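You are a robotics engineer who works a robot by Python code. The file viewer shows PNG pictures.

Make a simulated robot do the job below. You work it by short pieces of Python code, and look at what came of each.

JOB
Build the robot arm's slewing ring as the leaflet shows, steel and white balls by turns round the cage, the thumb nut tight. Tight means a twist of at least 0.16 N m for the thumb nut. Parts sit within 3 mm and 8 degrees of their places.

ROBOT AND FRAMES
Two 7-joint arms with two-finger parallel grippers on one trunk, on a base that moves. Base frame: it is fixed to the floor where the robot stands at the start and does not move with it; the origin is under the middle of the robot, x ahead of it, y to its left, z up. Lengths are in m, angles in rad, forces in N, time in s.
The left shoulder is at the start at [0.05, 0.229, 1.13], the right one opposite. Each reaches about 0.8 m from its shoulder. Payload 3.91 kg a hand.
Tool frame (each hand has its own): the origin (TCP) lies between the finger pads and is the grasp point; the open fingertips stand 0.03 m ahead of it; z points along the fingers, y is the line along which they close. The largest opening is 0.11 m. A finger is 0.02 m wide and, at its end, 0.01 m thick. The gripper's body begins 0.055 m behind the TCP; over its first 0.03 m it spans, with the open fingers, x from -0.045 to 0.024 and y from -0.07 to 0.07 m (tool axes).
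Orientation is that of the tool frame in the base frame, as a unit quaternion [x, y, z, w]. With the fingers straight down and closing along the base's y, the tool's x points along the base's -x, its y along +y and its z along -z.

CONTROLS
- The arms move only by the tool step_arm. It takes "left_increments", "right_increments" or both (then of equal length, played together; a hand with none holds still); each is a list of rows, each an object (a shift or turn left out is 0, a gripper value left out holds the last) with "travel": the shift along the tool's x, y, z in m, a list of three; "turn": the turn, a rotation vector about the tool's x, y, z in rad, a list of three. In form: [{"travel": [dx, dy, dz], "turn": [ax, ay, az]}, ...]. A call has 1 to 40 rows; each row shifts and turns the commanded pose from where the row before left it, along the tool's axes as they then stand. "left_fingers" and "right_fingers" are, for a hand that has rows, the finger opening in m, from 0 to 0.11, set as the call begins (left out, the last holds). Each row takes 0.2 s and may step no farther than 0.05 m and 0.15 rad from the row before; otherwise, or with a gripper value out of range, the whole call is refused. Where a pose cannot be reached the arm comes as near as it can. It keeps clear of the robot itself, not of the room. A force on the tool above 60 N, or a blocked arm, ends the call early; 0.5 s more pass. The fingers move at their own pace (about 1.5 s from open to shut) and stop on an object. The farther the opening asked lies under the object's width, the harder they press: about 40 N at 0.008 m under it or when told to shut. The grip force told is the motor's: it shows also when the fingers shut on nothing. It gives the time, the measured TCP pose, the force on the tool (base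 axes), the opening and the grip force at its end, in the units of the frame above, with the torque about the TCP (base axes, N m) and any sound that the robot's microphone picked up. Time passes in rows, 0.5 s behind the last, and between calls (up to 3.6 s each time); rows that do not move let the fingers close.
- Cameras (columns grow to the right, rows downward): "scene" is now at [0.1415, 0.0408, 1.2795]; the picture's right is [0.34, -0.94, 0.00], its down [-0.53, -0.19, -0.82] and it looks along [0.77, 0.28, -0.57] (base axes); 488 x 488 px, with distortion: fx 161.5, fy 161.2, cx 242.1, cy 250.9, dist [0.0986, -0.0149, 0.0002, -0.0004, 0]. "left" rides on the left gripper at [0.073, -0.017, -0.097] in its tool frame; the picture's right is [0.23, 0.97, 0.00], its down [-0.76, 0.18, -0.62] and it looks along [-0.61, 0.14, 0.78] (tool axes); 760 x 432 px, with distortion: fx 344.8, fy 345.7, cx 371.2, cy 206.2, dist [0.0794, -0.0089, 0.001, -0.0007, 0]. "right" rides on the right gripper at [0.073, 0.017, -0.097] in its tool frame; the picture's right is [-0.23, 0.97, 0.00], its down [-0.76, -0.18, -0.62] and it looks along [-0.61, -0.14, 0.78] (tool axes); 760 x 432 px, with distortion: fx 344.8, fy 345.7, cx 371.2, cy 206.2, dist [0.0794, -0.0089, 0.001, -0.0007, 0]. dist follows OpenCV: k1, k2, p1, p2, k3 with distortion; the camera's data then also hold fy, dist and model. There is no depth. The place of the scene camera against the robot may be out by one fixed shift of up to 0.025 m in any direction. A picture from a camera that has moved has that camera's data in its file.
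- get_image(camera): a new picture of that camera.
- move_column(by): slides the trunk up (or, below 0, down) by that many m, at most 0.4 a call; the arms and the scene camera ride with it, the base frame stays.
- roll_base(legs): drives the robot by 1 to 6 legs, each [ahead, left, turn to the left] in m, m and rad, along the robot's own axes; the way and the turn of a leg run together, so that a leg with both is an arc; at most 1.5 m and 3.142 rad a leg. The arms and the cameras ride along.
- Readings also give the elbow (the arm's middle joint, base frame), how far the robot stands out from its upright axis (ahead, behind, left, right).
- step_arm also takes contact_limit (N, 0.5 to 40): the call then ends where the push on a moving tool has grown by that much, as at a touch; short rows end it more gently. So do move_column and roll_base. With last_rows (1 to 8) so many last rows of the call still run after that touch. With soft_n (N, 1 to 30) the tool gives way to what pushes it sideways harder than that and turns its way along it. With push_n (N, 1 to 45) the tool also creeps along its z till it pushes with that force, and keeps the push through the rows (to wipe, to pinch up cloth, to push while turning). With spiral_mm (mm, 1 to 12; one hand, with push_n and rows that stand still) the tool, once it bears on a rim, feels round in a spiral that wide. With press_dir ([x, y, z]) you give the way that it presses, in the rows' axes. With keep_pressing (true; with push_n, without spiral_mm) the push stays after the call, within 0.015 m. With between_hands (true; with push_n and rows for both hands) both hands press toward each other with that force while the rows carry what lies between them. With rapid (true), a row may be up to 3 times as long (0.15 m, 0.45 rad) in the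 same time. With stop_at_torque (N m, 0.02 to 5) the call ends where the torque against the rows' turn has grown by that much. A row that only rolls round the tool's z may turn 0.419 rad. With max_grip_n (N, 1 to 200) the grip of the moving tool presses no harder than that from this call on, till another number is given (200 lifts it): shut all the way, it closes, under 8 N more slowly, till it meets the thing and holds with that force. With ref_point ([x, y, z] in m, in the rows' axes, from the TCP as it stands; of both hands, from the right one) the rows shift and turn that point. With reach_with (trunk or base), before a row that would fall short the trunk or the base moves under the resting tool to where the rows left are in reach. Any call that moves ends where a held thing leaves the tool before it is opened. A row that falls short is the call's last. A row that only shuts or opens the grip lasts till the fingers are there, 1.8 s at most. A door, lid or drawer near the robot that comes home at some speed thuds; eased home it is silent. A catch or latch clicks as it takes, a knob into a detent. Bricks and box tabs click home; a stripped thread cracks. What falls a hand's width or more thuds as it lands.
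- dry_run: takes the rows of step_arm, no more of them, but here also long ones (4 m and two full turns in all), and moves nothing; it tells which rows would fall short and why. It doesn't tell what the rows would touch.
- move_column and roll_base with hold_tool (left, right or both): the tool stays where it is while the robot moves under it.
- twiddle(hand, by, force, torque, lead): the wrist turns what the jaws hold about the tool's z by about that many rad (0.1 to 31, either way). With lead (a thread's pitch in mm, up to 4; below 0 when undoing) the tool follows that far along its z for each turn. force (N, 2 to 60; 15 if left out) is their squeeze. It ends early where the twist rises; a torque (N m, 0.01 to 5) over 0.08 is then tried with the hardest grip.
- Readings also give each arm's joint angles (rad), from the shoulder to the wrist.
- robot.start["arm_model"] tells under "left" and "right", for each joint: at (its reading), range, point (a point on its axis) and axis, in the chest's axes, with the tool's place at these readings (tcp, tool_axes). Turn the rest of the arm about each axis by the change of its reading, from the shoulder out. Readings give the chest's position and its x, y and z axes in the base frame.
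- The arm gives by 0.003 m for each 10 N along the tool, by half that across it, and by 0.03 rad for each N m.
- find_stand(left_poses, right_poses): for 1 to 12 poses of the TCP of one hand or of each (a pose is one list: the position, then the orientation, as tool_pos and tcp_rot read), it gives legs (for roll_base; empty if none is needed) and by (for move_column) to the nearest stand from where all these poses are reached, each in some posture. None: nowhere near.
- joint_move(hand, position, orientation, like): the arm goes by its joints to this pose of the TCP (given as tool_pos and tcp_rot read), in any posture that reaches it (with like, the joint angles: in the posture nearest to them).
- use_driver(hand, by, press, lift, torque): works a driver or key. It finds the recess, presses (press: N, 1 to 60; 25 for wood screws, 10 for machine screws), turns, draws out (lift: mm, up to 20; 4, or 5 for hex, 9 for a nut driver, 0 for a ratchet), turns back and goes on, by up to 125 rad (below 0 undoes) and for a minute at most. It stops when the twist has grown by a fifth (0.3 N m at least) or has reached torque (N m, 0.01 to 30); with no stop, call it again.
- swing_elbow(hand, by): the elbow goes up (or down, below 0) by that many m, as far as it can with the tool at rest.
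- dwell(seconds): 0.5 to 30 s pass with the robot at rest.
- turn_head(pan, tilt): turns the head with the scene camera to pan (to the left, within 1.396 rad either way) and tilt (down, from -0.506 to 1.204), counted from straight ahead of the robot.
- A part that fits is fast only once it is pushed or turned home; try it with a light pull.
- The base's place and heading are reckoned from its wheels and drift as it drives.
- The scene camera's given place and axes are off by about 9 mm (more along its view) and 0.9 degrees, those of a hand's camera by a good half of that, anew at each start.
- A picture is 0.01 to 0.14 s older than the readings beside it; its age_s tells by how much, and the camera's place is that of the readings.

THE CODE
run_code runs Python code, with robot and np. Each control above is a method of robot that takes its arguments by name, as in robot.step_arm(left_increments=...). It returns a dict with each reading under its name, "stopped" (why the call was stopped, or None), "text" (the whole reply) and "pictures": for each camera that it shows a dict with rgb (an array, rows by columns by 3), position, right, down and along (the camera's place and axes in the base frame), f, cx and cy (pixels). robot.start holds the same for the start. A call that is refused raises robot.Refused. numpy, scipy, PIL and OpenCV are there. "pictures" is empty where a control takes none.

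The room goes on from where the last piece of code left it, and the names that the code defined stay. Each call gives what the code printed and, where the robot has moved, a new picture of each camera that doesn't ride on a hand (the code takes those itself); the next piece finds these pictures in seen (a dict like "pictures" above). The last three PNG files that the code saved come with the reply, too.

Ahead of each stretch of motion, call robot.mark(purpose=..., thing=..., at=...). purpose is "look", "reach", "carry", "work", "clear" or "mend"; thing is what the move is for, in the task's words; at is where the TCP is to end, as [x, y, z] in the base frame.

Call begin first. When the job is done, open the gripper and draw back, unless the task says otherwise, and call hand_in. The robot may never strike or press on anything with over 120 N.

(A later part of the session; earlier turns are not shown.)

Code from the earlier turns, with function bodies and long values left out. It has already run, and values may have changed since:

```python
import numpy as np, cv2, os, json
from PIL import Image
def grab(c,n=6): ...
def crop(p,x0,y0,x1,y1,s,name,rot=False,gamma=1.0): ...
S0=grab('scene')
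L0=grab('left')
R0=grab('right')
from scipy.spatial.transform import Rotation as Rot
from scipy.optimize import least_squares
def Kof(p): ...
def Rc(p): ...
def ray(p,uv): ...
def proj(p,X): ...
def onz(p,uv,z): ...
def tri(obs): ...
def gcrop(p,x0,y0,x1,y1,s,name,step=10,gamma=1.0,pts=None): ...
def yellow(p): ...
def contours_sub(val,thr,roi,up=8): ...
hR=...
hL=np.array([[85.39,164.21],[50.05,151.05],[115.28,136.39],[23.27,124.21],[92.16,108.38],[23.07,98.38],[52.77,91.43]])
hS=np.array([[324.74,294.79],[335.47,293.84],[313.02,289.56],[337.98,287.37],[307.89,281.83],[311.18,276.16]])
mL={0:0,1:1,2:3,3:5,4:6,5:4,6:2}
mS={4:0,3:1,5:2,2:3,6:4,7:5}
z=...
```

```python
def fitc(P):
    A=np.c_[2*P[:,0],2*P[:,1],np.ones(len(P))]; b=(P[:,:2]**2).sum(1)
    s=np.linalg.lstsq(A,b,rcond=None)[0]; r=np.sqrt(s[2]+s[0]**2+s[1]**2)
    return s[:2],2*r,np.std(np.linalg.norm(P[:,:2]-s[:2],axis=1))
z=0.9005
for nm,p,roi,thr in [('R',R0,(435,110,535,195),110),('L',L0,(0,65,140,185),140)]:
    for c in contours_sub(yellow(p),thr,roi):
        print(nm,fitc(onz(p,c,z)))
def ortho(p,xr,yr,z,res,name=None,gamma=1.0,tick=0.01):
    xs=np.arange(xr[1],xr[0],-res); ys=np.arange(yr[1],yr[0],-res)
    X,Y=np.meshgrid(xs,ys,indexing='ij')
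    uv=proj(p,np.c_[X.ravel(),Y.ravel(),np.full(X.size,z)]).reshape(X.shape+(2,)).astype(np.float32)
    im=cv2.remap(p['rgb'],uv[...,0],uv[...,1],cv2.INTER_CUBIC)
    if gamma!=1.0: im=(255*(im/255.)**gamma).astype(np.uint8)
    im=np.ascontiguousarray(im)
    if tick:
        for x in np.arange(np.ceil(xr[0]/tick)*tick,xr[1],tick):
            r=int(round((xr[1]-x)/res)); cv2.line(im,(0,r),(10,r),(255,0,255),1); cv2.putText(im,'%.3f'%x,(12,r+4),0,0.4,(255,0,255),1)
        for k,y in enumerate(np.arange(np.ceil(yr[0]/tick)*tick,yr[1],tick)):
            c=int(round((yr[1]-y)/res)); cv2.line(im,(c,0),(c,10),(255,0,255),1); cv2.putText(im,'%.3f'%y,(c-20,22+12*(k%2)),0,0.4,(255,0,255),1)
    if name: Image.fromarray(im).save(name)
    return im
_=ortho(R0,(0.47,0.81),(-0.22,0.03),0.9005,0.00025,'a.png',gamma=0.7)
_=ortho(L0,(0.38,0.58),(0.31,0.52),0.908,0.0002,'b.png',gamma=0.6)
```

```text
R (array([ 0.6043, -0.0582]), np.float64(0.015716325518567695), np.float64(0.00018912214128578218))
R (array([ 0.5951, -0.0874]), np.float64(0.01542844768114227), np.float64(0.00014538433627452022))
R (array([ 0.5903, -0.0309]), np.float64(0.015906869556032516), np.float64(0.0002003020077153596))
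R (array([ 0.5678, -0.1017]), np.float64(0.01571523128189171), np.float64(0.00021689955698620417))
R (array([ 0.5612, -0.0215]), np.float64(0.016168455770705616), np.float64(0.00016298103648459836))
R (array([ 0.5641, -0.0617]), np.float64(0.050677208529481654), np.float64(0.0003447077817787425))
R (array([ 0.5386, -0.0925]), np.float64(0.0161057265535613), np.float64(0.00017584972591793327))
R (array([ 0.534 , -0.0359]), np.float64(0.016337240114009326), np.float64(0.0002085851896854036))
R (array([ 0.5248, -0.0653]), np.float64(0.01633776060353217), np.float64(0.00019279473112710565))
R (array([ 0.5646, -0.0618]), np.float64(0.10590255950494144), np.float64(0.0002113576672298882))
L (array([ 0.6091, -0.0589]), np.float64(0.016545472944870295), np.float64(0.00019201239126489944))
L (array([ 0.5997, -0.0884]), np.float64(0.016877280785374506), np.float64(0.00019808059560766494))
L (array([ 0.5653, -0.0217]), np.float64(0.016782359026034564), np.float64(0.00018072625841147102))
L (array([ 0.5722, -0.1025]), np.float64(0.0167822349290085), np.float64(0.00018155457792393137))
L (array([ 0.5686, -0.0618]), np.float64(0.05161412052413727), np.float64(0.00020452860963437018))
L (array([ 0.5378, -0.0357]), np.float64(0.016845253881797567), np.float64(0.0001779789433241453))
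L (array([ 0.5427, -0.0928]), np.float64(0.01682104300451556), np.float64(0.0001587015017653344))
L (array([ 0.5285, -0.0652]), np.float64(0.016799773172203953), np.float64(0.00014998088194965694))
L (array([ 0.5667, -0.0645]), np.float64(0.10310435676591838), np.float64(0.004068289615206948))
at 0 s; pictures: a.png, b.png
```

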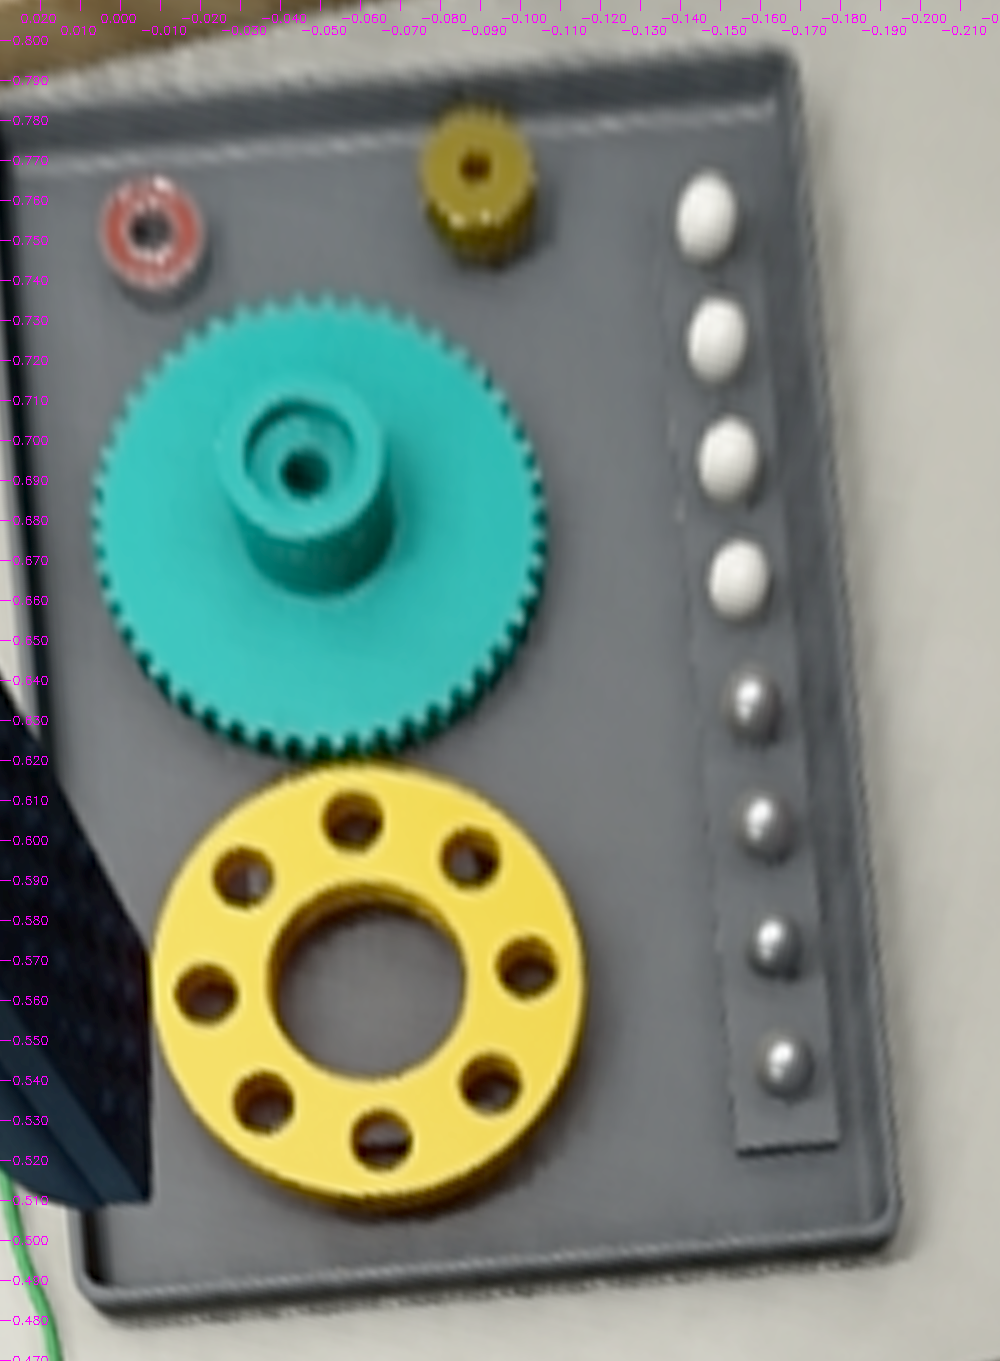

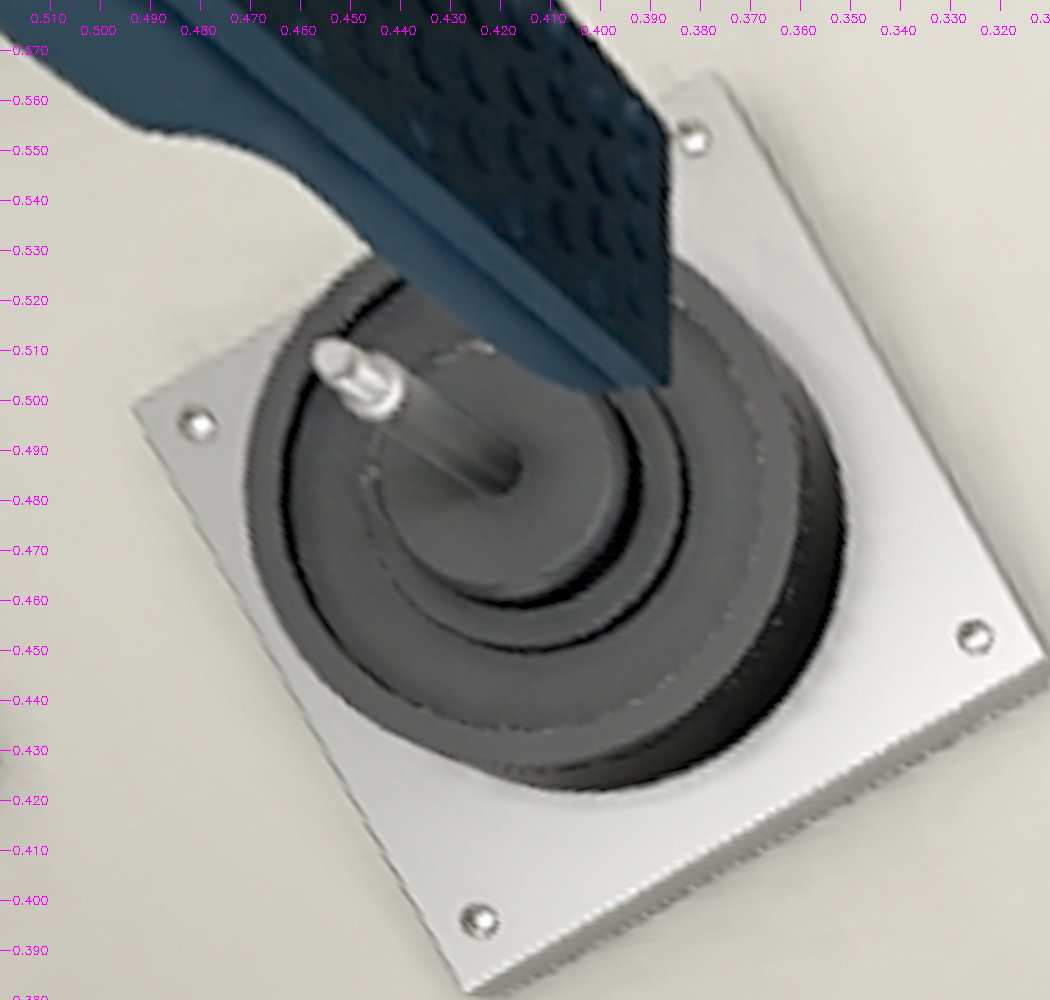

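```python
zt=0.884
print('front edge S',onz(S0,np.array([(0,903),(400,930),(730,955),(1100,995),(1460,1040)])/3-0.33,zt))
print('front edge R',onz(R0,np.array([(490,330),(800,170),(1150,0)])/2,zt))
print('back',onz(S0,np.array([(335,692),(730,680),(1180,742)])/3,zt))
print('legs floor',onz(S0,np.array([(385,1165),(1060,1265)])/3,0))
for z in (0.1,0.2,0.3,0.5,0.6): print('shelf',z,onz(S0,np.array([(372,1145),(1080,1240),(280,1055),(1180,1165)])/3,z).round(3).tolist())
print('robot bit',onz(S0,np.array([(612,1372),(697,1405)])/3,0.1),onz(S0,np.array([(612,1372),(697,1405)])/3,0.2))
print('leaflet',onz(S0,np.array([(340,735),(618,752)])/3,zt))
_=ortho(S0,(0.1,1.1),(-0.6,0.9),zt,0.001,'a.png',tick=0.1)
gcrop(S0,0,300,488,488,3,'b.png',step=20,gamma=0.5)
q=[0,1,0,0]
pts=[[0.48,0.41,0.94],[0.48,0.41,1.02],[0.756,-0.147,0.92],[0.543,-0.166,0.92],[0.756,-0.147,1.0],[0.565,-0.062,0.92]]
print(robot.find_stand(left_poses=[p+q for p in pts]))
print(robot.find_stand(right_poses=[p+q for p in pts]))
```

```text
front edge S [[ 0.2295  0.7779  0.884 ]
 [ 0.3127  0.4206  0.884 ]
 [ 0.3856  0.127   0.884 ]
 [ 0.4618 -0.162   0.884 ]
 [ 0.5198 -0.3839  0.884 ]]
front edge R [[ 0.517  -0.3819  0.884 ]
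 [ 0.456  -0.1525  0.884 ]
 [ 0.4155  0.0331  0.884 ]]
back [[ 0.6276  0.9053  0.884 ]
 [ 0.9061  0.3116  0.884 ]
 [ 0.9227 -0.3477  0.884 ]]
legs floor [[ 0.2841  0.8198  0.    ]
 [ 0.5907 -0.4223  0.    ]]
shelf 0.1 [[0.287, 0.809, 0.1], [0.6, -0.423, 0.1], [0.344, 1.136, 0.1], [0.782, -0.612, 0.1]]
shelf 0.2 [[0.275, 0.744, 0.2], [0.562, -0.383, 0.2], [0.327, 1.043, 0.2], [0.728, -0.557, 0.2]]
shelf 0.3 [[0.263, 0.678, 0.3], [0.523, -0.344, 0.3], [0.31, 0.95, 0.3], [0.673, -0.501, 0.3]]
shelf 0.5 [[0.238, 0.548, 0.5], [0.445, -0.266, 0.5], [0.276, 0.765, 0.5], [0.565, -0.391, 0.5]]
shelf 0.6 [[0.225, 0.483, 0.6], [0.406, -0.226, 0.6], [0.258, 0.672, 0.6], [0.51, -0.335, 0.6]]
robot bit [[0.2086 0.2407 0.1   ]
 [0.2249 0.1143 0.1   ]] [[0.2029 0.2238 0.2   ]
 [0.2178 0.1081 0.2   ]]
leaflet [[0.534  0.776  0.884 ]
 [0.6303 0.3841 0.884 ]]
{'stopped': None, 'text': 'legs: [[0.15, -0.15, 0.0], [0.0, 0.0, -0.524]]\nby: 0.0', 'legs': [[0.15, -0.15, 0.0], [0.0, 0.0, -0.524]], 'by': 0.0, 'pictures': {}}
{'stopped': None, 'text': 'legs: [[0.075, 0.075, 0.0], [0.0, 0.0, 1.047]]\nby: 0.0', 'legs': [[0.075, 0.075, 0.0], [0.0, 0.0, 1.047]], 'by': 0.0, 'pictures': {}}
at 0 s; pictures: scene, a.png, b.png
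```

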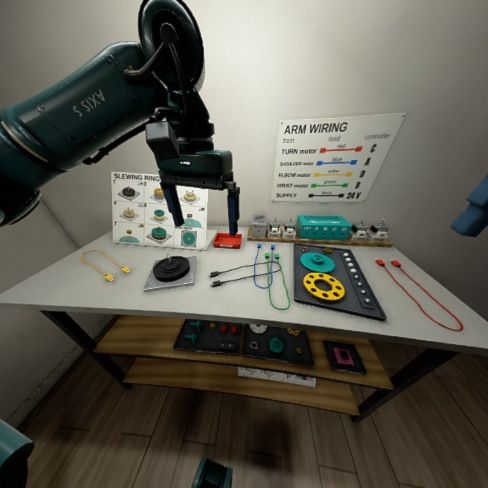

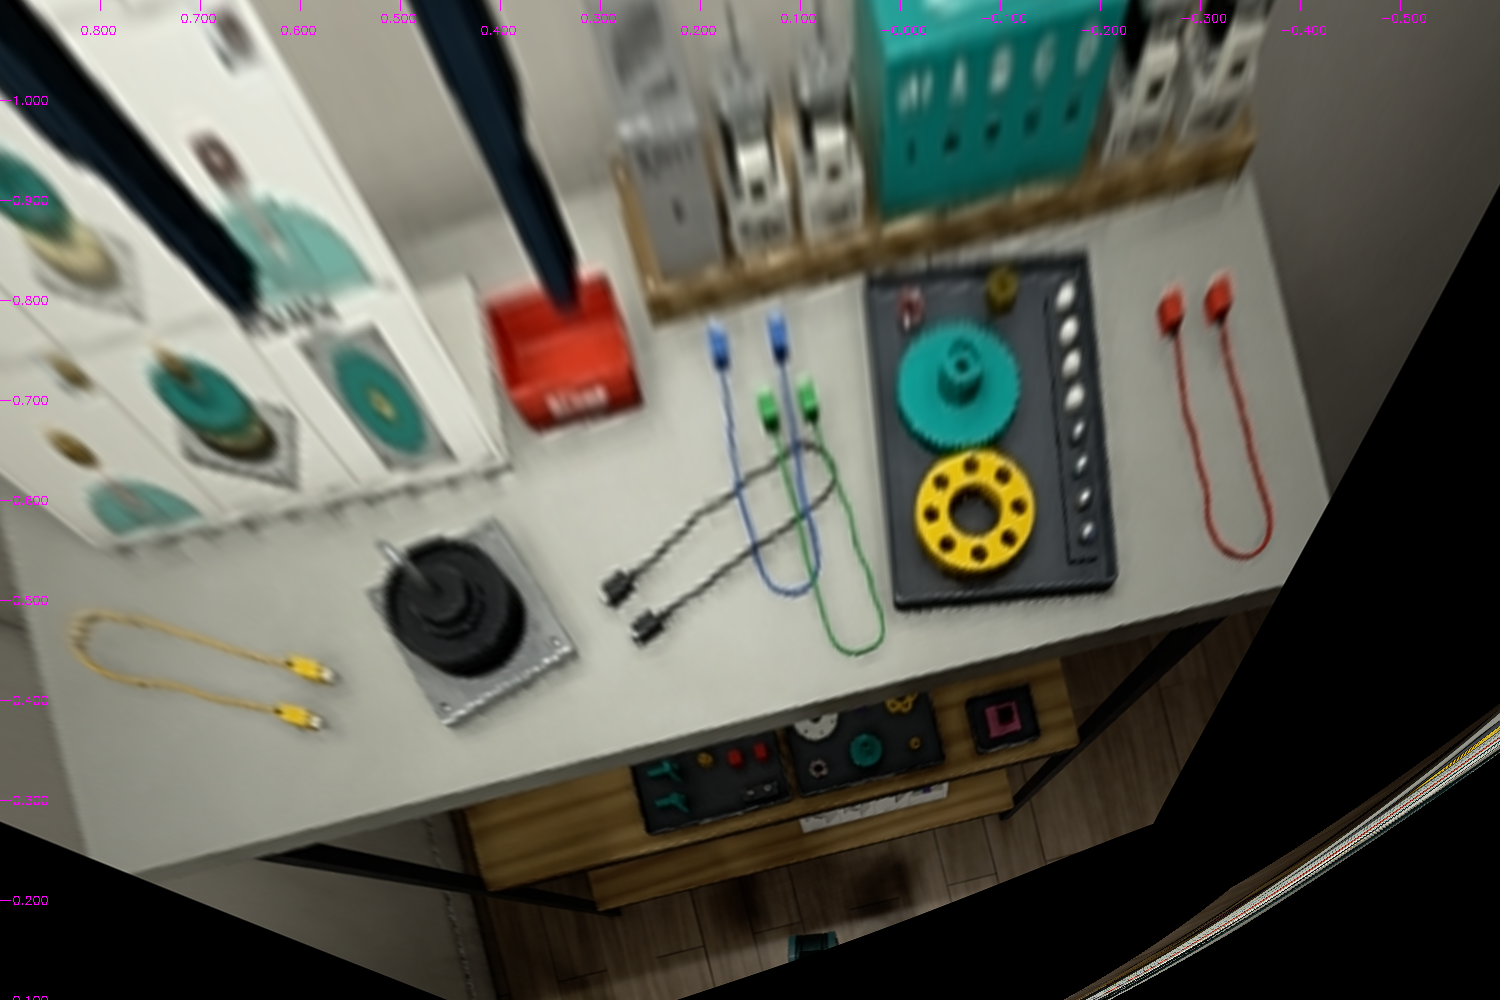

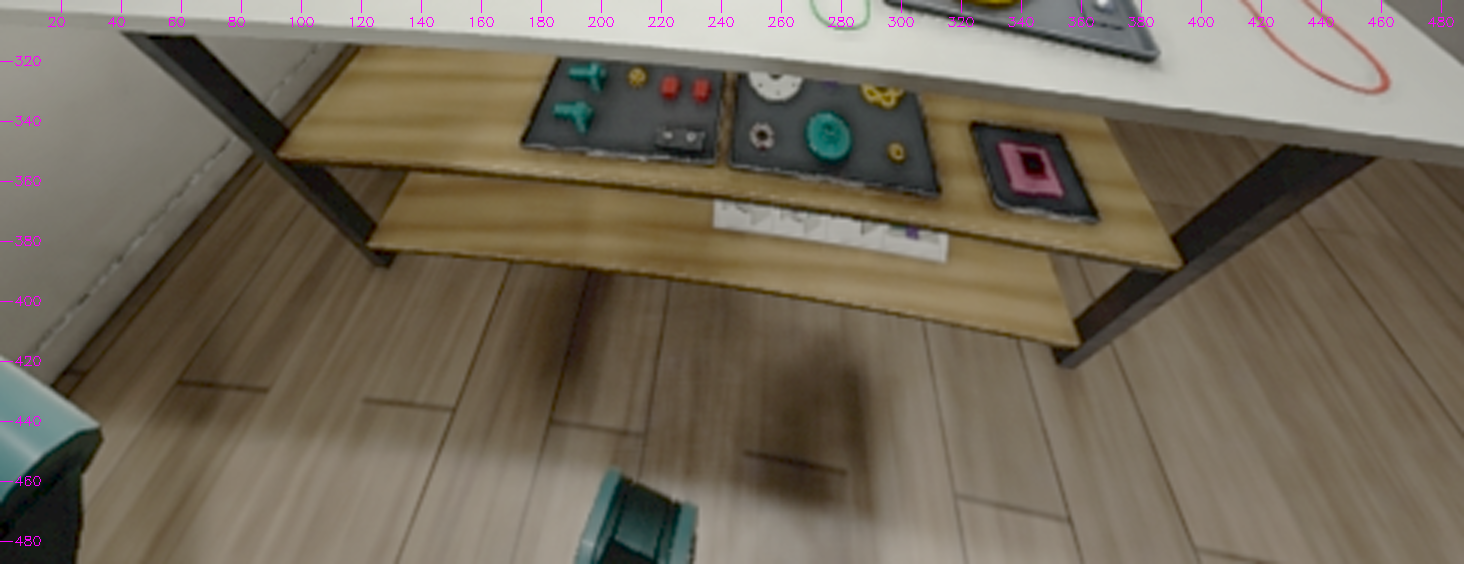

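```python
def cam_in_tool(p,pos,q):
    R=Rot.from_quat(q).as_matrix()
    return R.T@(p['position']-np.array(pos)), R.T@Rc(p)
st=robot.start
print(cam_in_tool(R0,st['right_tool_pos'],st['right_tcp_rot']))
print(cam_in_tool(L0,st['left_tool_pos'],st['left_tcp_rot']))
def nominal_cam(sg):
    t=np.array([0.073,0.017*sg,-0.097])
    R=np.stack([[-0.2265*sg,0.974,0],[-0.7620,-0.1772*sg,-0.6228],[-0.6066,-0.1411*sg,0.7824]],1)
    u,s,vt=np.linalg.svd(R); return t,u@vt
def mkcam(p,t,R):
    q=dict(p); q['position']=np.array(t); q['right'],q['down'],q['along']=R[:,0],R[:,1],R[:,2]; return q
tR,RR=nominal_cam(1)
cT=mkcam(R0,tR,RR)
pts=[]
for s in (1,-1):
    for x in (-0.01,0.01):
        for z in np.arange(-0.05,0.0301,0.005): pts.append([x,s*0.055,z])
    for x in np.arange(-0.01,0.01,0.002): pts.append([x,s*0.055,0.03])
uv=proj(cT,pts)
gcrop(R0,100,150,300,350,6,'a.png',gamma=0.45,pts=uv)
gcrop(R0,510,80,720,290,6,'b.png',gamma=0.45,pts=uv)
```

```text
(array([ 0.0732,  0.0176, -0.097 ]), array([[-0.2265, -0.7611, -0.6078],
       [ 0.974 , -0.177 , -0.1413],
       [-0.    , -0.624 ,  0.7814]]))
(array([ 0.0756, -0.0188, -0.0987]), array([[ 0.2268, -0.7609, -0.6079],
       [ 0.9739,  0.178 ,  0.1406],
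       [ 0.0012, -0.624 ,  0.7815]]))
at 0 s; pictures: a.png, b.png
```

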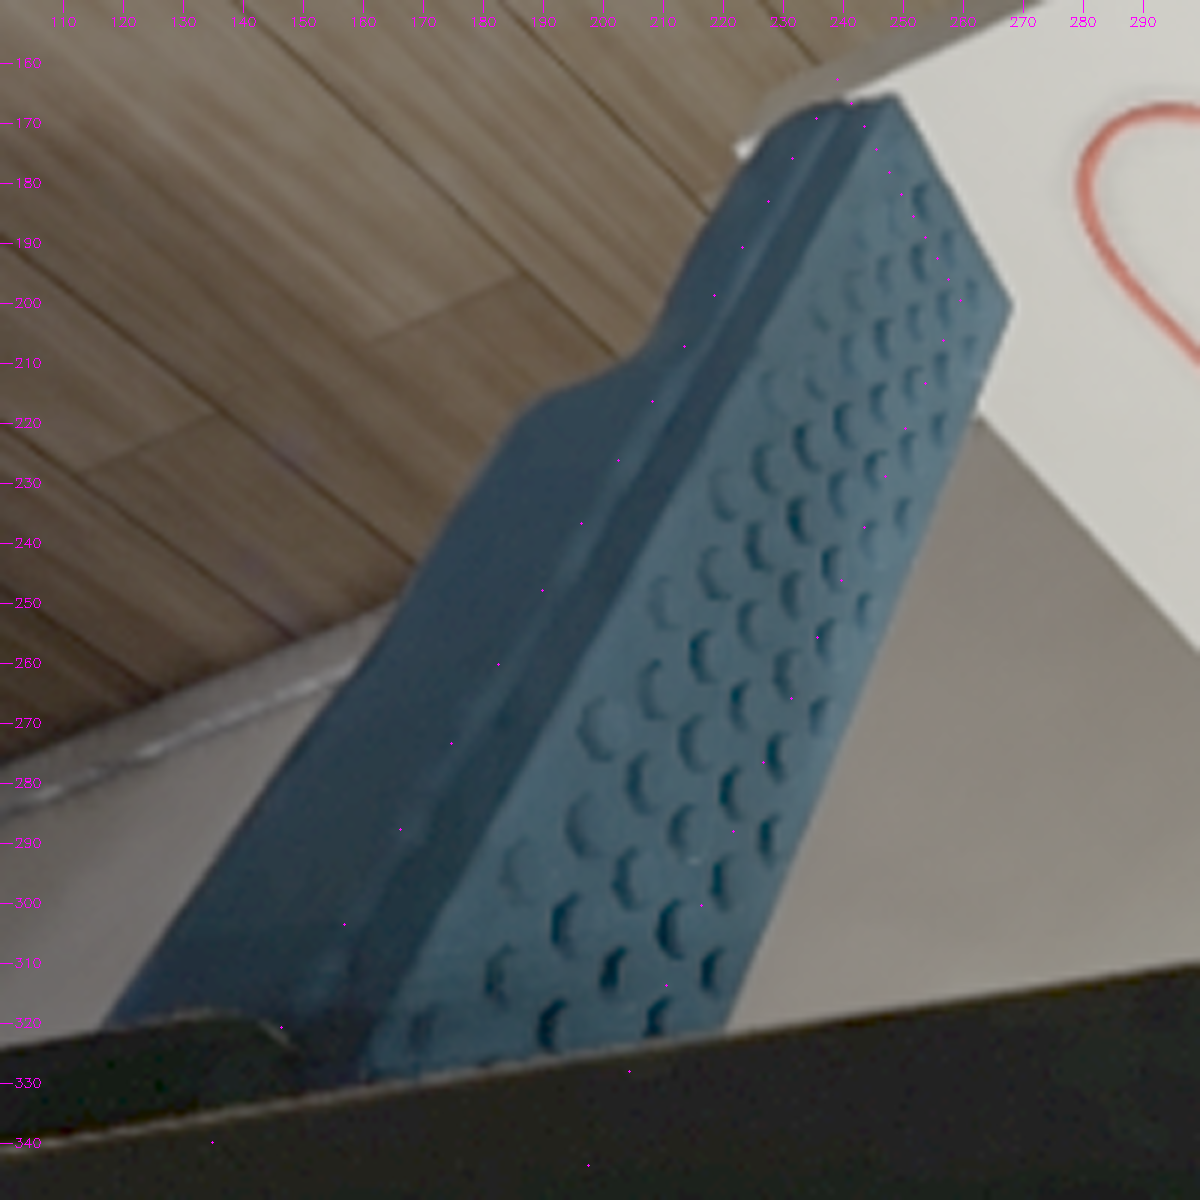

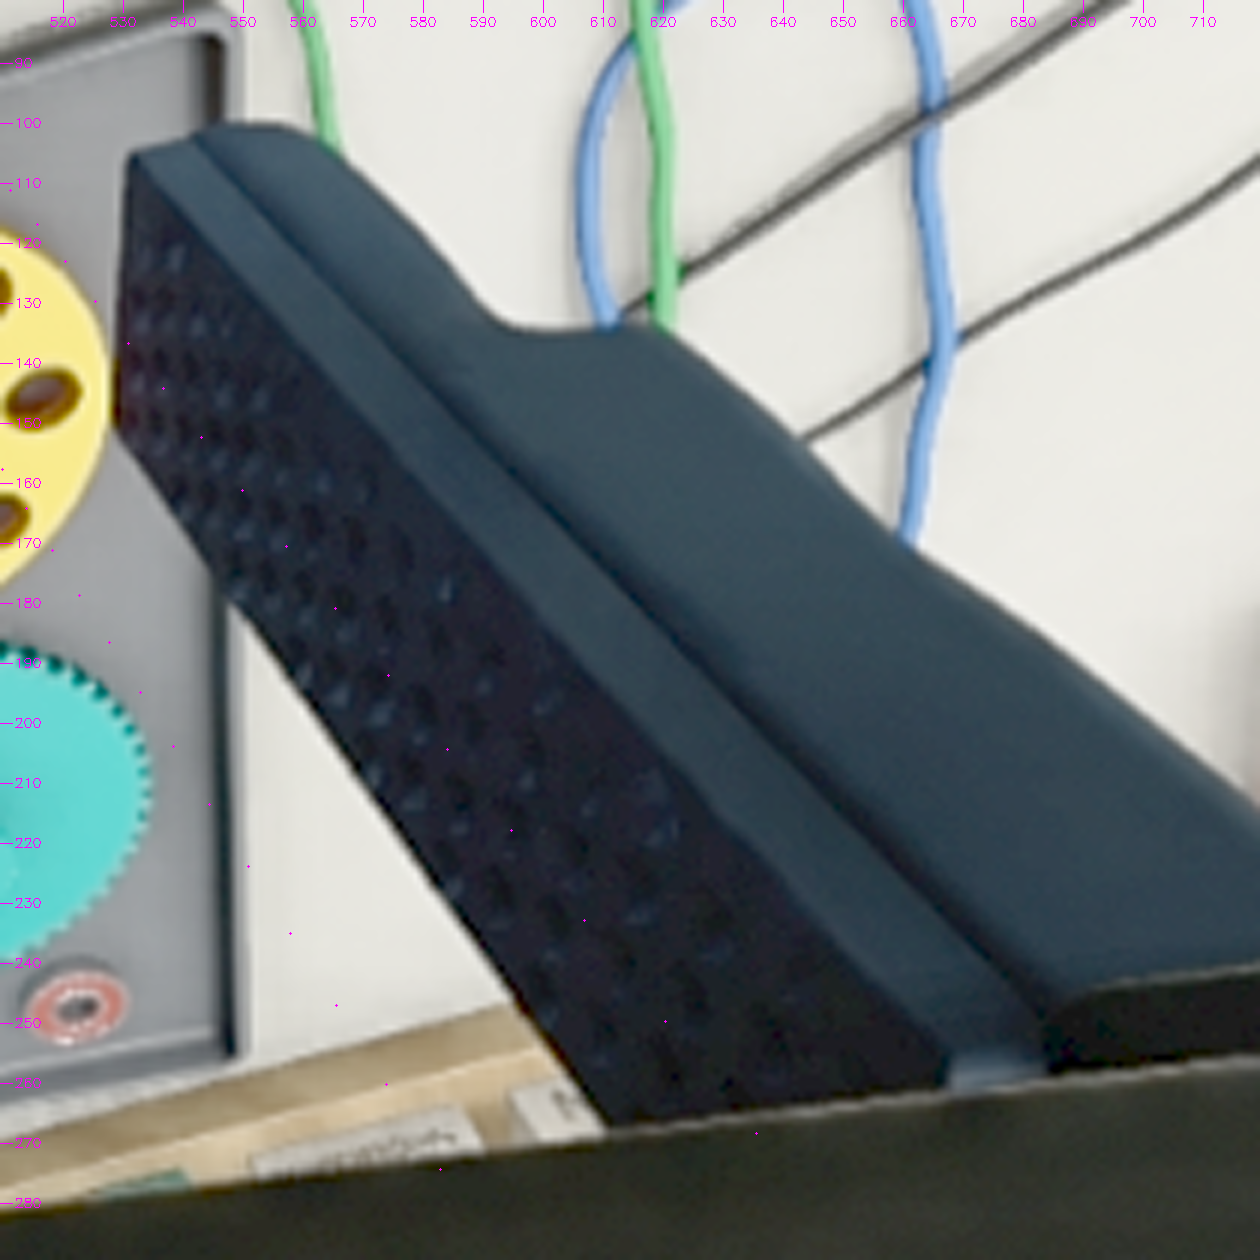

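```python
from scipy.ndimage import map_coordinates, gaussian_filter1d
def edge_pts(p,uv,nrm,rng=2.5,chan=None,sign=0,sig=0.6,tang=1.0):
    """search along normals for the strongest edge; returns points, strength"""
    img=p['rgbf'] if chan is None else chan[...,None]
    ts=np.arange(-rng-1.5,rng+1.501,0.125)
    out=[];stg=[]
    tg=np.c_[-nrm[:,1],nrm[:,0]]
    prof=0
    for o in (-tang,0,tang):
        P=uv[:,None,:]+nrm[:,None,:]*ts[None,:,None]+tg[:,None,:]*o
        prof=prof+np.stack([map_coordinates(img[...,c],[P[...,1],P[...,0]],order=3,mode='nearest') for c in range(img.shape[2])],-1)/3
    g=gaussian_filter1d(prof,sig/0.125,axis=1,order=1)/0.125
    m=np.linalg.norm(g,axis=2) if sign==0 else sign*g.mean(2)
    m[:,np.abs(ts)>rng]=-1e9
    k=m.argmax(1); s=m.max(1)
    s[np.abs(ts[k])>rng-0.13]=0
    return uv+nrm*ts[k][:,None],s
def line_pts(p,a,b,rng=2.0,n=30,m=0.08):
    a=np.array(a,float);b=np.array(b,float); t=np.linspace(m,1-m,n)[:,None]
    d=(b-a)/np.linalg.norm(b-a); uv=a+(b-a)*t
    q,s=edge_pts(p,uv,np.tile([-d[1],d[0]],(n,1)),rng)
    return q[s>1.0]
linesR=[(-1,'x',1,line_pts(R0,(248.3,165.3),(162,325))),(-1,'x',-1,line_pts(R0,(268,200.3),(220,321))),(-1,'t',0,line_pts(R0,(248.3,165.3),(268,200.3),m=0.15)),
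        (1,'x',1,line_pts(R0,(531.3,105.5),(667,255))),(1,'x',-1,line_pts(R0,(528,150.5),(610.5,268))),(1,'t',0,line_pts(R0,(531.3,105.5),(528,150.5),m=0.15))]
def finger_res(cam,lines,w,hw=0.01,tip=0.03):
    res=[]
    for s,k,sx,uv in lines:
        if k=='x': P=np.array([sx*hw,s*w/2,0]); D=np.array([0,0,1.])
        else: P=np.array([0,s*w/2,tip]); D=np.array([1.,0,0])
        n=np.cross(P-cam['position'],D); n/=np.linalg.norm(n)
        res.append(ray(cam,uv)@n*345)
    return res
def fitmount(p,lines,sg,w=0.11):
    t0,R0_=nominal_cam(sg)
    def cam(x): return mkcam(p,t0+x[:3],Rot.from_rotvec(x[3:6]).as_matrix()@R0_)
    f=lambda x: np.r_[np.concatenate(finger_res(cam(x),lines,w,x[6])),x[:3]/0.004*0.5,x[3:6]/0.008*0.5]
    s=least_squares(f,[0,0,0,0,0,0,0.01],loss='soft_l1',f_scale=0.3,x_scale=0.001)
    print(s.x,[ (round(r.mean(),2),round(r.std(),2)) for r in finger_res(cam(s.x),lines,w,s.x[6])])
    return s.x
xR=fitmount(R0,linesR,1)
gcrop(L0,20,80,260,290,5,'a.png',gamma=0.45)
gcrop(L0,460,150,660,350,6,'b.png',gamma=0.45)
```

```text
[-0.0012 -0.0046  0.0056  0.0095 -0.0044  0.0068  0.0097] [(np.float64(0.01), np.float64(0.11)), (np.float64(0.0), np.float64(0.08)), (np.float64(-0.01), np.float64(0.06)), (np.float64(0.0), np.float64(0.16)), (np.float64(0.0), np.float64(0.08)), (np.float64(-0.02), np.float64(0.14))]
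at 0 s; pictures: a.png, b.png
```

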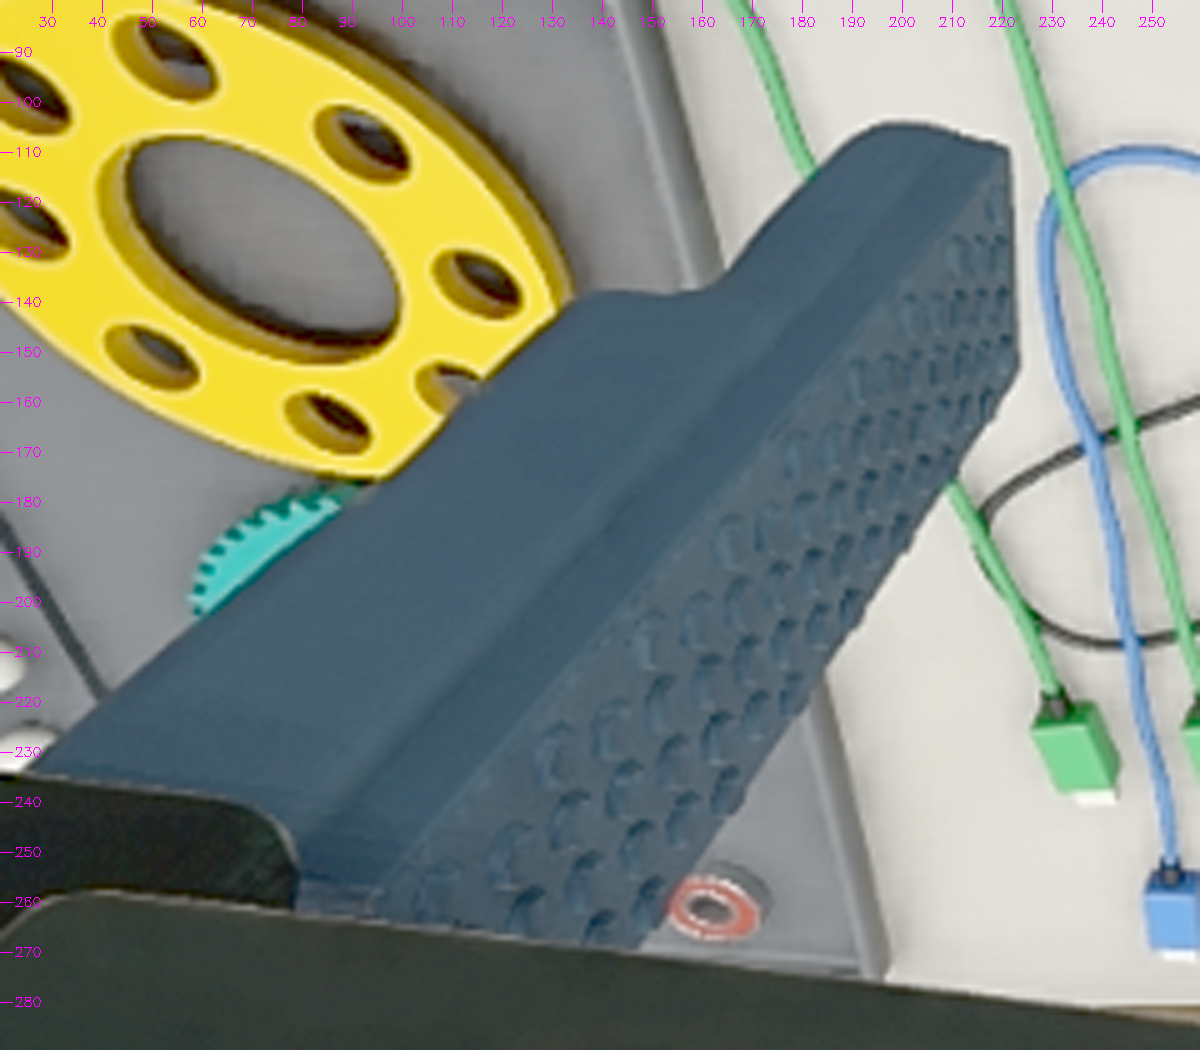

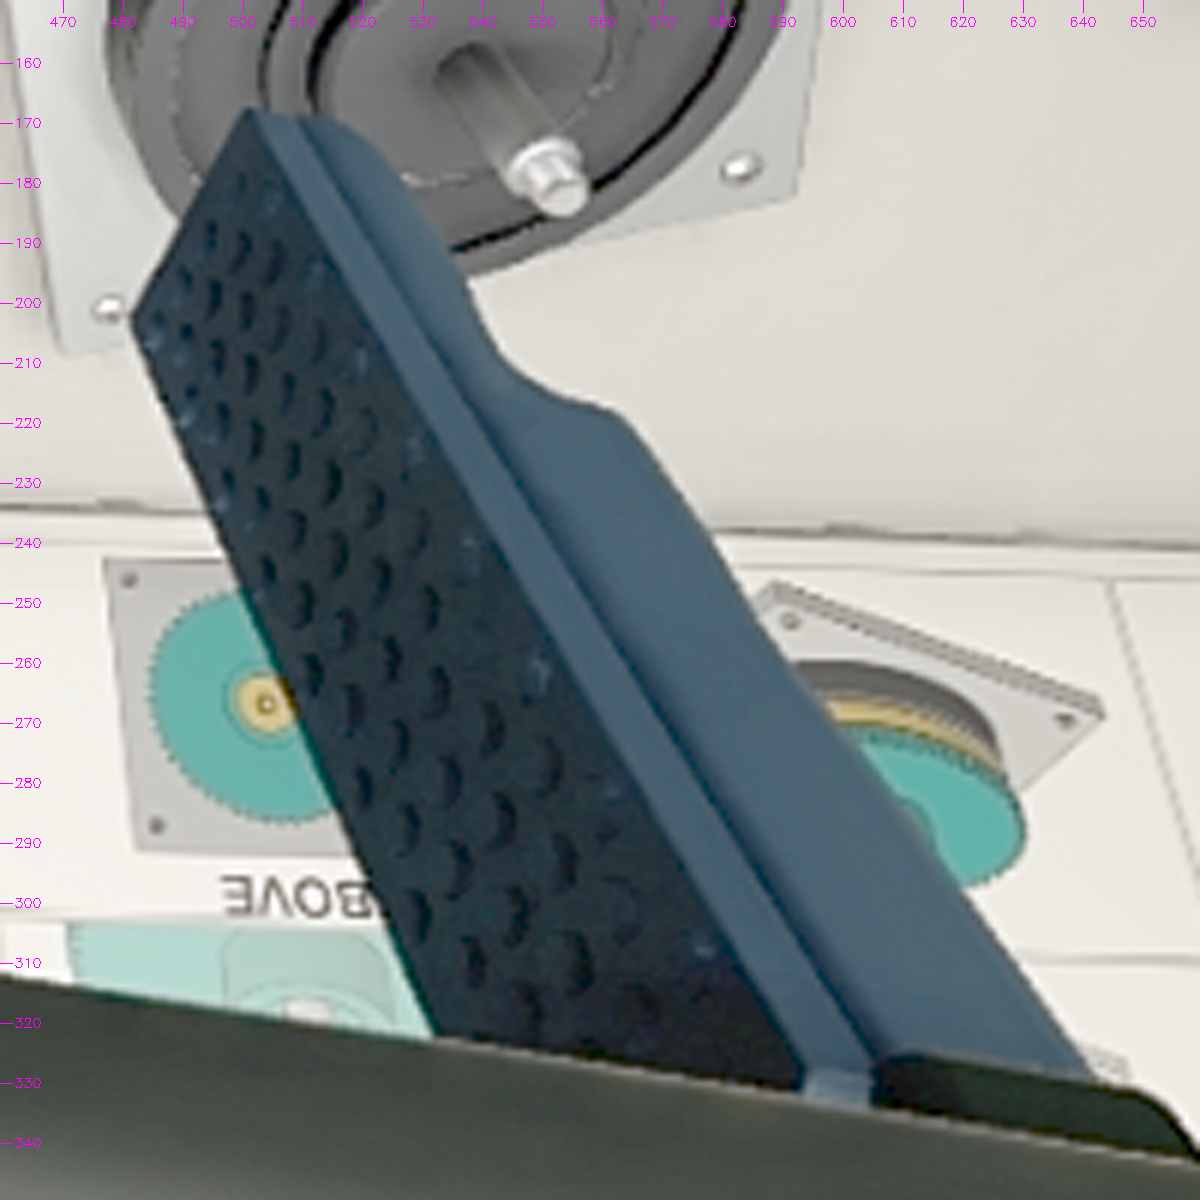

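```python
linesL=[(-1,'x',1,line_pts(L0,(221,109.5),(96,257),rng=3)),(-1,'x',-1,line_pts(L0,(223.3,152.5),(147,268))),(-1,'t',0,line_pts(L0,(221,109.5),(223.3,152.5),m=0.15)),
        (1,'x',1,line_pts(L0,(501,167.5),(593.5,327))),(1,'x',-1,line_pts(L0,(481.2,202.5),(532,322))),(1,'t',0,line_pts(L0,(501,167.5),(481.2,202.5),m=0.15))]
xL=fitmount(L0,linesL,-1)
MOUNT={}
for h,x,sg in (('right',xR,1),('left',xL,-1)):
    t0,R_=nominal_cam(sg); MOUNT[h]=(t0+x[:3],Rot.from_rotvec(x[3:6]).as_matrix()@R_)
def camat(p,h,pos,Rm):
    t,R=MOUNT[h]; return mkcam(p,np.array(pos)+Rm@t,Rm@R)
Rdown=Rot.from_quat([0,1,0,0]).as_matrix()
Rc0=camat(R0,'right',[0.380,-0.1702,1.202],Rdown); Lc0=camat(L0,'left',[0.4068,0.2164,1.141],Rdown)
H=[]
for i in range(7):
    X,e=tri([(Rc0,hR[i]),(Lc0,hL[mL[i]])]); H.append(X); print(X,e)
z=np.mean(H,0)[2]
for nm,p,roi,thr in [('R',Rc0,(435,110,535,195),110),('L',Lc0,(0,65,140,185),140)]:
    for c in contours_sub(yellow(p),thr,roi)[-5:]:
        print(nm,fitc(onz(p,c,z)))
AM=robot.start['arm_model']
def fk(h,q):
    m=AM[h]; R=np.eye(3); t=np.zeros(3); pts=[]
    for i in range(7):
        a=np.array(m['axis'][i]); a=a/np.linalg.norm(a); pt=np.array(m['point'][i])
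        pts.append(R@pt+t)
        Ri=Rot.from_rotvec(a*(q[i]-m['at'][i])).as_matrix()
        t=R@(pt-Ri@pt)+t; R=R@Ri
    return R@np.array(m['tcp'])+t, R@np.array(m['tool_axes']).T, np.array(pts)
print(fk('right',AM['right']['at'])[:2])
```

```text
[-0.0015  0.0028  0.0048 -0.0033  0.0054  0.0027  0.0097] [(np.float64(0.13), np.float64(0.61)), (np.float64(0.06), np.float64(0.22)), (np.float64(0.0), np.float64(0.09)), (np.float64(-0.03), np.float64(0.07)), (np.float64(0.03), np.float64(0.12)), (np.float64(-0.0), np.float64(0.09))]
[ 0.6204 -0.0651  0.8789] [0.8, 0.8]
[ 0.6105 -0.0955  0.8791] [0.8, 0.8]
[ 0.5819 -0.1101  0.8791] [0.8, 0.8]
[ 0.5516 -0.1004  0.8789] [0.8, 0.8]
[ 0.5372 -0.0719  0.8787] [0.9, 0.9]
[ 0.5471 -0.0414  0.8785] [0.8, 0.8]
[ 0.5755 -0.0267  0.8786] [0.8, 0.8]
R (array([ 0.5794, -0.0684]), np.float64(0.052867115230896974), np.float64(0.0003226277628761854))
R (array([ 0.5527, -0.1003]), np.float64(0.016811407363197976), np.float64(0.0001811071010471693))
R (array([ 0.548 , -0.0414]), np.float64(0.017018517598183135), np.float64(0.0002166039625917251))
R (array([ 0.5383, -0.0719]), np.float64(0.017032953377355126), np.float64(0.00020051353425587924))
R (array([ 0.5799, -0.0685]), np.float64(0.1104873522499347), np.float64(0.00020202525357732628))
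L (array([ 0.5777, -0.0679]), np.float64(0.053379080399099076), np.float64(0.00015980571860896636))
L (array([ 0.546 , -0.0408]), np.float64(0.01744579725842485), np.float64(0.00016701657855416812))
L (array([ 0.5508, -0.1   ]), np.float64(0.01739748090157607), np.float64(0.00014413941000932225))
L (array([ 0.5362, -0.0714]), np.float64(0.01739416406492666), np.float64(0.0001377974413405733))
L (array([ 0.5757, -0.0706]), np.float64(0.10660582169228439), np.float64(0.004117124422073753))
(array([ 0.3802, -0.1701,  0.0721]), array([[-1.    ,  0.0001,  0.    ],
       [ 0.0001,  1.    ,  0.0001],
       [ 0.    ,  0.0001, -1.    ]]))
at 0 s; pictures: none, as the robot has not moved
```

```python
def Rz(a): return Rot.from_rotvec([0,0,a]).as_matrix()
def Rtool(yaw): return Rz(yaw)@Rdown
def ik(h,pos,Rm,q0,wq=0.002):
    lo,hi=np.array(AM[h]['range']).T
    def f(q):
        p,R,_=fk(h,q)
        return np.r_[(p-pos),0.2*Rot.from_matrix(R@Rm.T).as_rotvec(),wq*(q-q0)]
    s=least_squares(f,np.clip(q0,lo+1e-3,hi-1e-3),bounds=(lo,hi))
    return s.x,np.linalg.norm(s.fun[:6])
nrm=np.array([0.970,0.2425]); tv=np.array([-0.2425,0.970])
T={'base':[0.49,0.425,0.92],'baseHi':[0.49,0.425,1.0],'cage':[0.58,-0.068,0.9],'b0':[0.555,-0.175,0.9],'b7':[0.775,-0.158,0.9],'b7hi':[0.775,-0.158,0.98],'nut':[0.785,-0.097,0.9],'brg':[0.77,-0.012,0.9]}
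for uc,vc,hd in [(0.09,0.10,39),(0.09,0.11,30),(0.08,0.10,45)]:
    c=uc*nrm+vc*tv; print('stand',c,hd)
    for k,P in T.items():
        loc=Rz(-np.radians(hd))@(np.array(P)-[c[0],c[1],1.13])
        q,e=ik('right',loc,Rtool(np.radians(14-hd)),np.array(AM['right']['at']))
        print('  ',k,loc.round(3),round(np.hypot(loc[0]-0.05,loc[1]+0.229),3),q.round(2),round(e,4),fk('right',q)[2][3].round(2))
print(onz(S0,[(20,420),(115,318)],0))
```

```text
stand [0.063  0.1188] 39
   base [ 0.524 -0.031 -0.21 ] 0.514 [ 1.6   0.22 -1.68  1.27 -1.51  1.48 -1.66] 0.0 [ 0.36 -0.28  0.01]
   baseHi [ 0.524 -0.031 -0.13 ] 0.514 [ 1.73  0.22 -1.63  1.25 -1.41  1.6  -1.68] 0.0 [ 0.35 -0.28  0.05]
   cage [ 0.284 -0.471 -0.23 ] 0.336 [ 1.69  1.83 -1.81  2.1  -1.66  1.48 -2.43] 0.0 [-0.01 -0.53 -0.01]
   b0 [ 0.197 -0.538 -0.23 ] 0.342 [ 1.72  2.15 -1.78  2.08 -1.68  1.53 -2.77] 0.0001 [-0.1  -0.5  -0.03]
   b7 [ 0.379 -0.663 -0.23 ] 0.545 [ 1.44  1.46 -1.56  1.13 -1.56  1.44 -3.  ] 0.0108 [ 0.1  -0.54 -0.01]
   b7hi [ 0.379 -0.663 -0.15 ] 0.545 [ 1.99  1.46 -1.92  1.13 -1.58  1.64 -3.  ] 0.0114 [ 0.1  -0.54  0.02]
   nut [ 0.425 -0.622 -0.23 ] 0.543 [ 1.59  1.33 -1.74  1.07 -1.49  1.44 -2.97] 0.0 [ 0.14 -0.53 -0.  ]
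   brg [ 0.467 -0.547 -0.23 ] 0.524 [ 1.58  1.24 -1.73  1.2  -1.51  1.44 -2.74] 0.0 [ 0.17 -0.52 -0.  ]
stand [0.0606 0.1285] 30
   base [ 0.52   0.042 -0.21 ] 0.543 [ 1.6   0.01 -1.7   1.09 -1.49  1.47 -1.79] 0.0 [ 0.36 -0.21  0.01]
   baseHi [ 0.52   0.042 -0.13 ] 0.543 [ 1.74  0.   -1.64  1.06 -1.4   1.59 -1.8 ] 0.0 [ 0.36 -0.21  0.05]
   cage [ 0.352 -0.43  -0.23 ] 0.362 [ 1.65  1.56 -1.78  2.   -1.63  1.45 -2.42] 0.0 [ 0.07 -0.54 -0.  ]
   b0 [ 0.276 -0.51  -0.23 ] 0.361 [ 1.7   1.87 -1.8   2.   -1.65  1.49 -2.73] 0.0 [-0.02 -0.53 -0.01]
   b7 [ 0.475 -0.605 -0.23 ] 0.568 [ 1.51  1.2  -1.63  1.01 -1.57  1.44 -3.  ] 0.0166 [ 0.18 -0.51 -0.01]
   b7hi [ 0.475 -0.605 -0.15 ] 0.568 [ 1.75  1.21 -1.7   1.01 -1.57  1.6  -3.  ] 0.0174 [ 0.18 -0.51  0.02]
   nut [ 0.515 -0.557 -0.23 ] 0.569 [ 1.49  1.05 -1.58  0.9  -1.56  1.48 -3.  ] 0.0039 [ 0.22 -0.49 -0.01]
   brg [ 0.544 -0.476 -0.23 ] 0.553 [ 1.56  0.95 -1.7   1.   -1.5   1.45 -2.82] 0.0 [ 0.25 -0.47 -0.01]
stand [0.0534 0.1164] 45
   base [ 0.527 -0.091 -0.21 ] 0.497 [ 1.6   0.39 -1.68  1.37 -1.53  1.48 -1.62] 0.0 [ 0.34 -0.33  0.01]
   baseHi [ 0.527 -0.091 -0.13 ] 0.497 [ 1.73  0.38 -1.63  1.36 -1.43  1.61 -1.63] 0.0 [ 0.34 -0.33  0.05]
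   cage [ 0.242 -0.503 -0.23 ] 0.334 [ 1.71  1.99 -1.8   2.11 -1.67  1.51 -2.48] 0.0 [-0.06 -0.52 -0.02]
   b0 [ 0.149 -0.561 -0.23 ] 0.346 [ 1.73  2.3  -1.76  2.06 -1.7   1.56 -2.83] 0.0001 [-0.14 -0.47 -0.03]
   b7 [ 0.316 -0.704 -0.23 ] 0.545 [ 1.73  1.61 -1.86  1.16 -1.56  1.43 -3.  ] 0.0151 [ 0.06 -0.54 -0.  ]
   b7hi [ 0.316 -0.704 -0.15 ] 0.545 [ 0.96  1.63 -0.88  1.16 -1.61  1.64 -3.  ] 0.016 [ 0.06 -0.54  0.01]
   nut [ 0.366 -0.668 -0.23 ] 0.541 [ 1.62  1.48 -1.77  1.09 -1.5   1.44 -2.99] 0.0 [ 0.1  -0.54 -0.  ]
   brg [ 0.416 -0.598 -0.23 ] 0.519 [ 1.61  1.39 -1.75  1.23 -1.52  1.44 -2.76] 0.0 [ 0.13 -0.53 -0.  ]
[[0.0239 1.2334 0.    ]
 [0.5912 1.3377 0.    ]]
at 0 s; pictures: none, as the robot has not moved
```

```python
th=np.radians(39); d=np.array([0.07,0.115,0])
leg=(Rz(-th/2)@d)[:2]/(np.sin(th/2)/(th/2))
tcp_end=d+Rz(th)@np.array([0.380,-0.170,1.202])
robot.mark(purpose='reach',thing='cage',at=tcp_end.round(3).tolist())
r=robot.roll_base(legs=[[float(leg[0]),float(leg[1]),float(th)]])
print(r['text'])
st1=r
S1=grab('scene'); L1=grab('left'); R1=grab('right')
Image.fromarray(S1['rgb']).resize((1464,1464),Image.LANCZOS).save('a.png')
Image.fromarray(L1['rgb']).resize((1520,864),Image.LANCZOS).save('b.png')
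Image.fromarray(R1['rgb']).resize((1520,864),Image.LANCZOS).save('c.png')
```

```text
time: 2.5
left_tool_pos: [0.2473, 0.5364, 1.1404]
left_tcp_rot: [-0.335, 0.942, 0.001, -0.001]
left_ft_force: [0.3, -0.4, -0.2]
left_wrist_torque: [0.02, -0.02, -0.02]
left_grip_width: 0.1101
left_grip_force: 0.0
left_joint angles: [1.85, 0.829, -1.267, 1.805, -1.241, 2.011, -2.061]
left_elbow: [-0.0089, 0.6207, 1.1965]
right_tool_pos: [0.4698, 0.2195, 1.2026]
right_tcp_rot: [-0.336, 0.942, 0.0, 0.0]
right_ft_force: [-0.4, 0.3, -0.2]
right_wrist_torque: [0.02, 0.0, 0.02]
right_grip_width: 0.11
right_grip_force: 0.0
right_joint angles: [2.079, 0.696, -1.354, 1.733, -1.054, 2.011, -1.943]
right_elbow: [0.5335, -0.0413, 1.2572]
trunk travel left (down, up): [-0.35, 0.153]
robot x, y, heading: [0.0648, 0.1094, 0.688]
stands out: [0.453, 0.295, 0.513, 0.479]
chest position: [0.0669, 0.1114, 1.1313]
chest axes: [[0.7748, 0.6322, 0.0], [-0.6322, 0.7748, -0.0002], [-0.0001, 0.0002, 1.0]]
head pan, tilt: [0.349, 0.602]
at 3 s; pictures: scene, a.png, b.png, c.png
```

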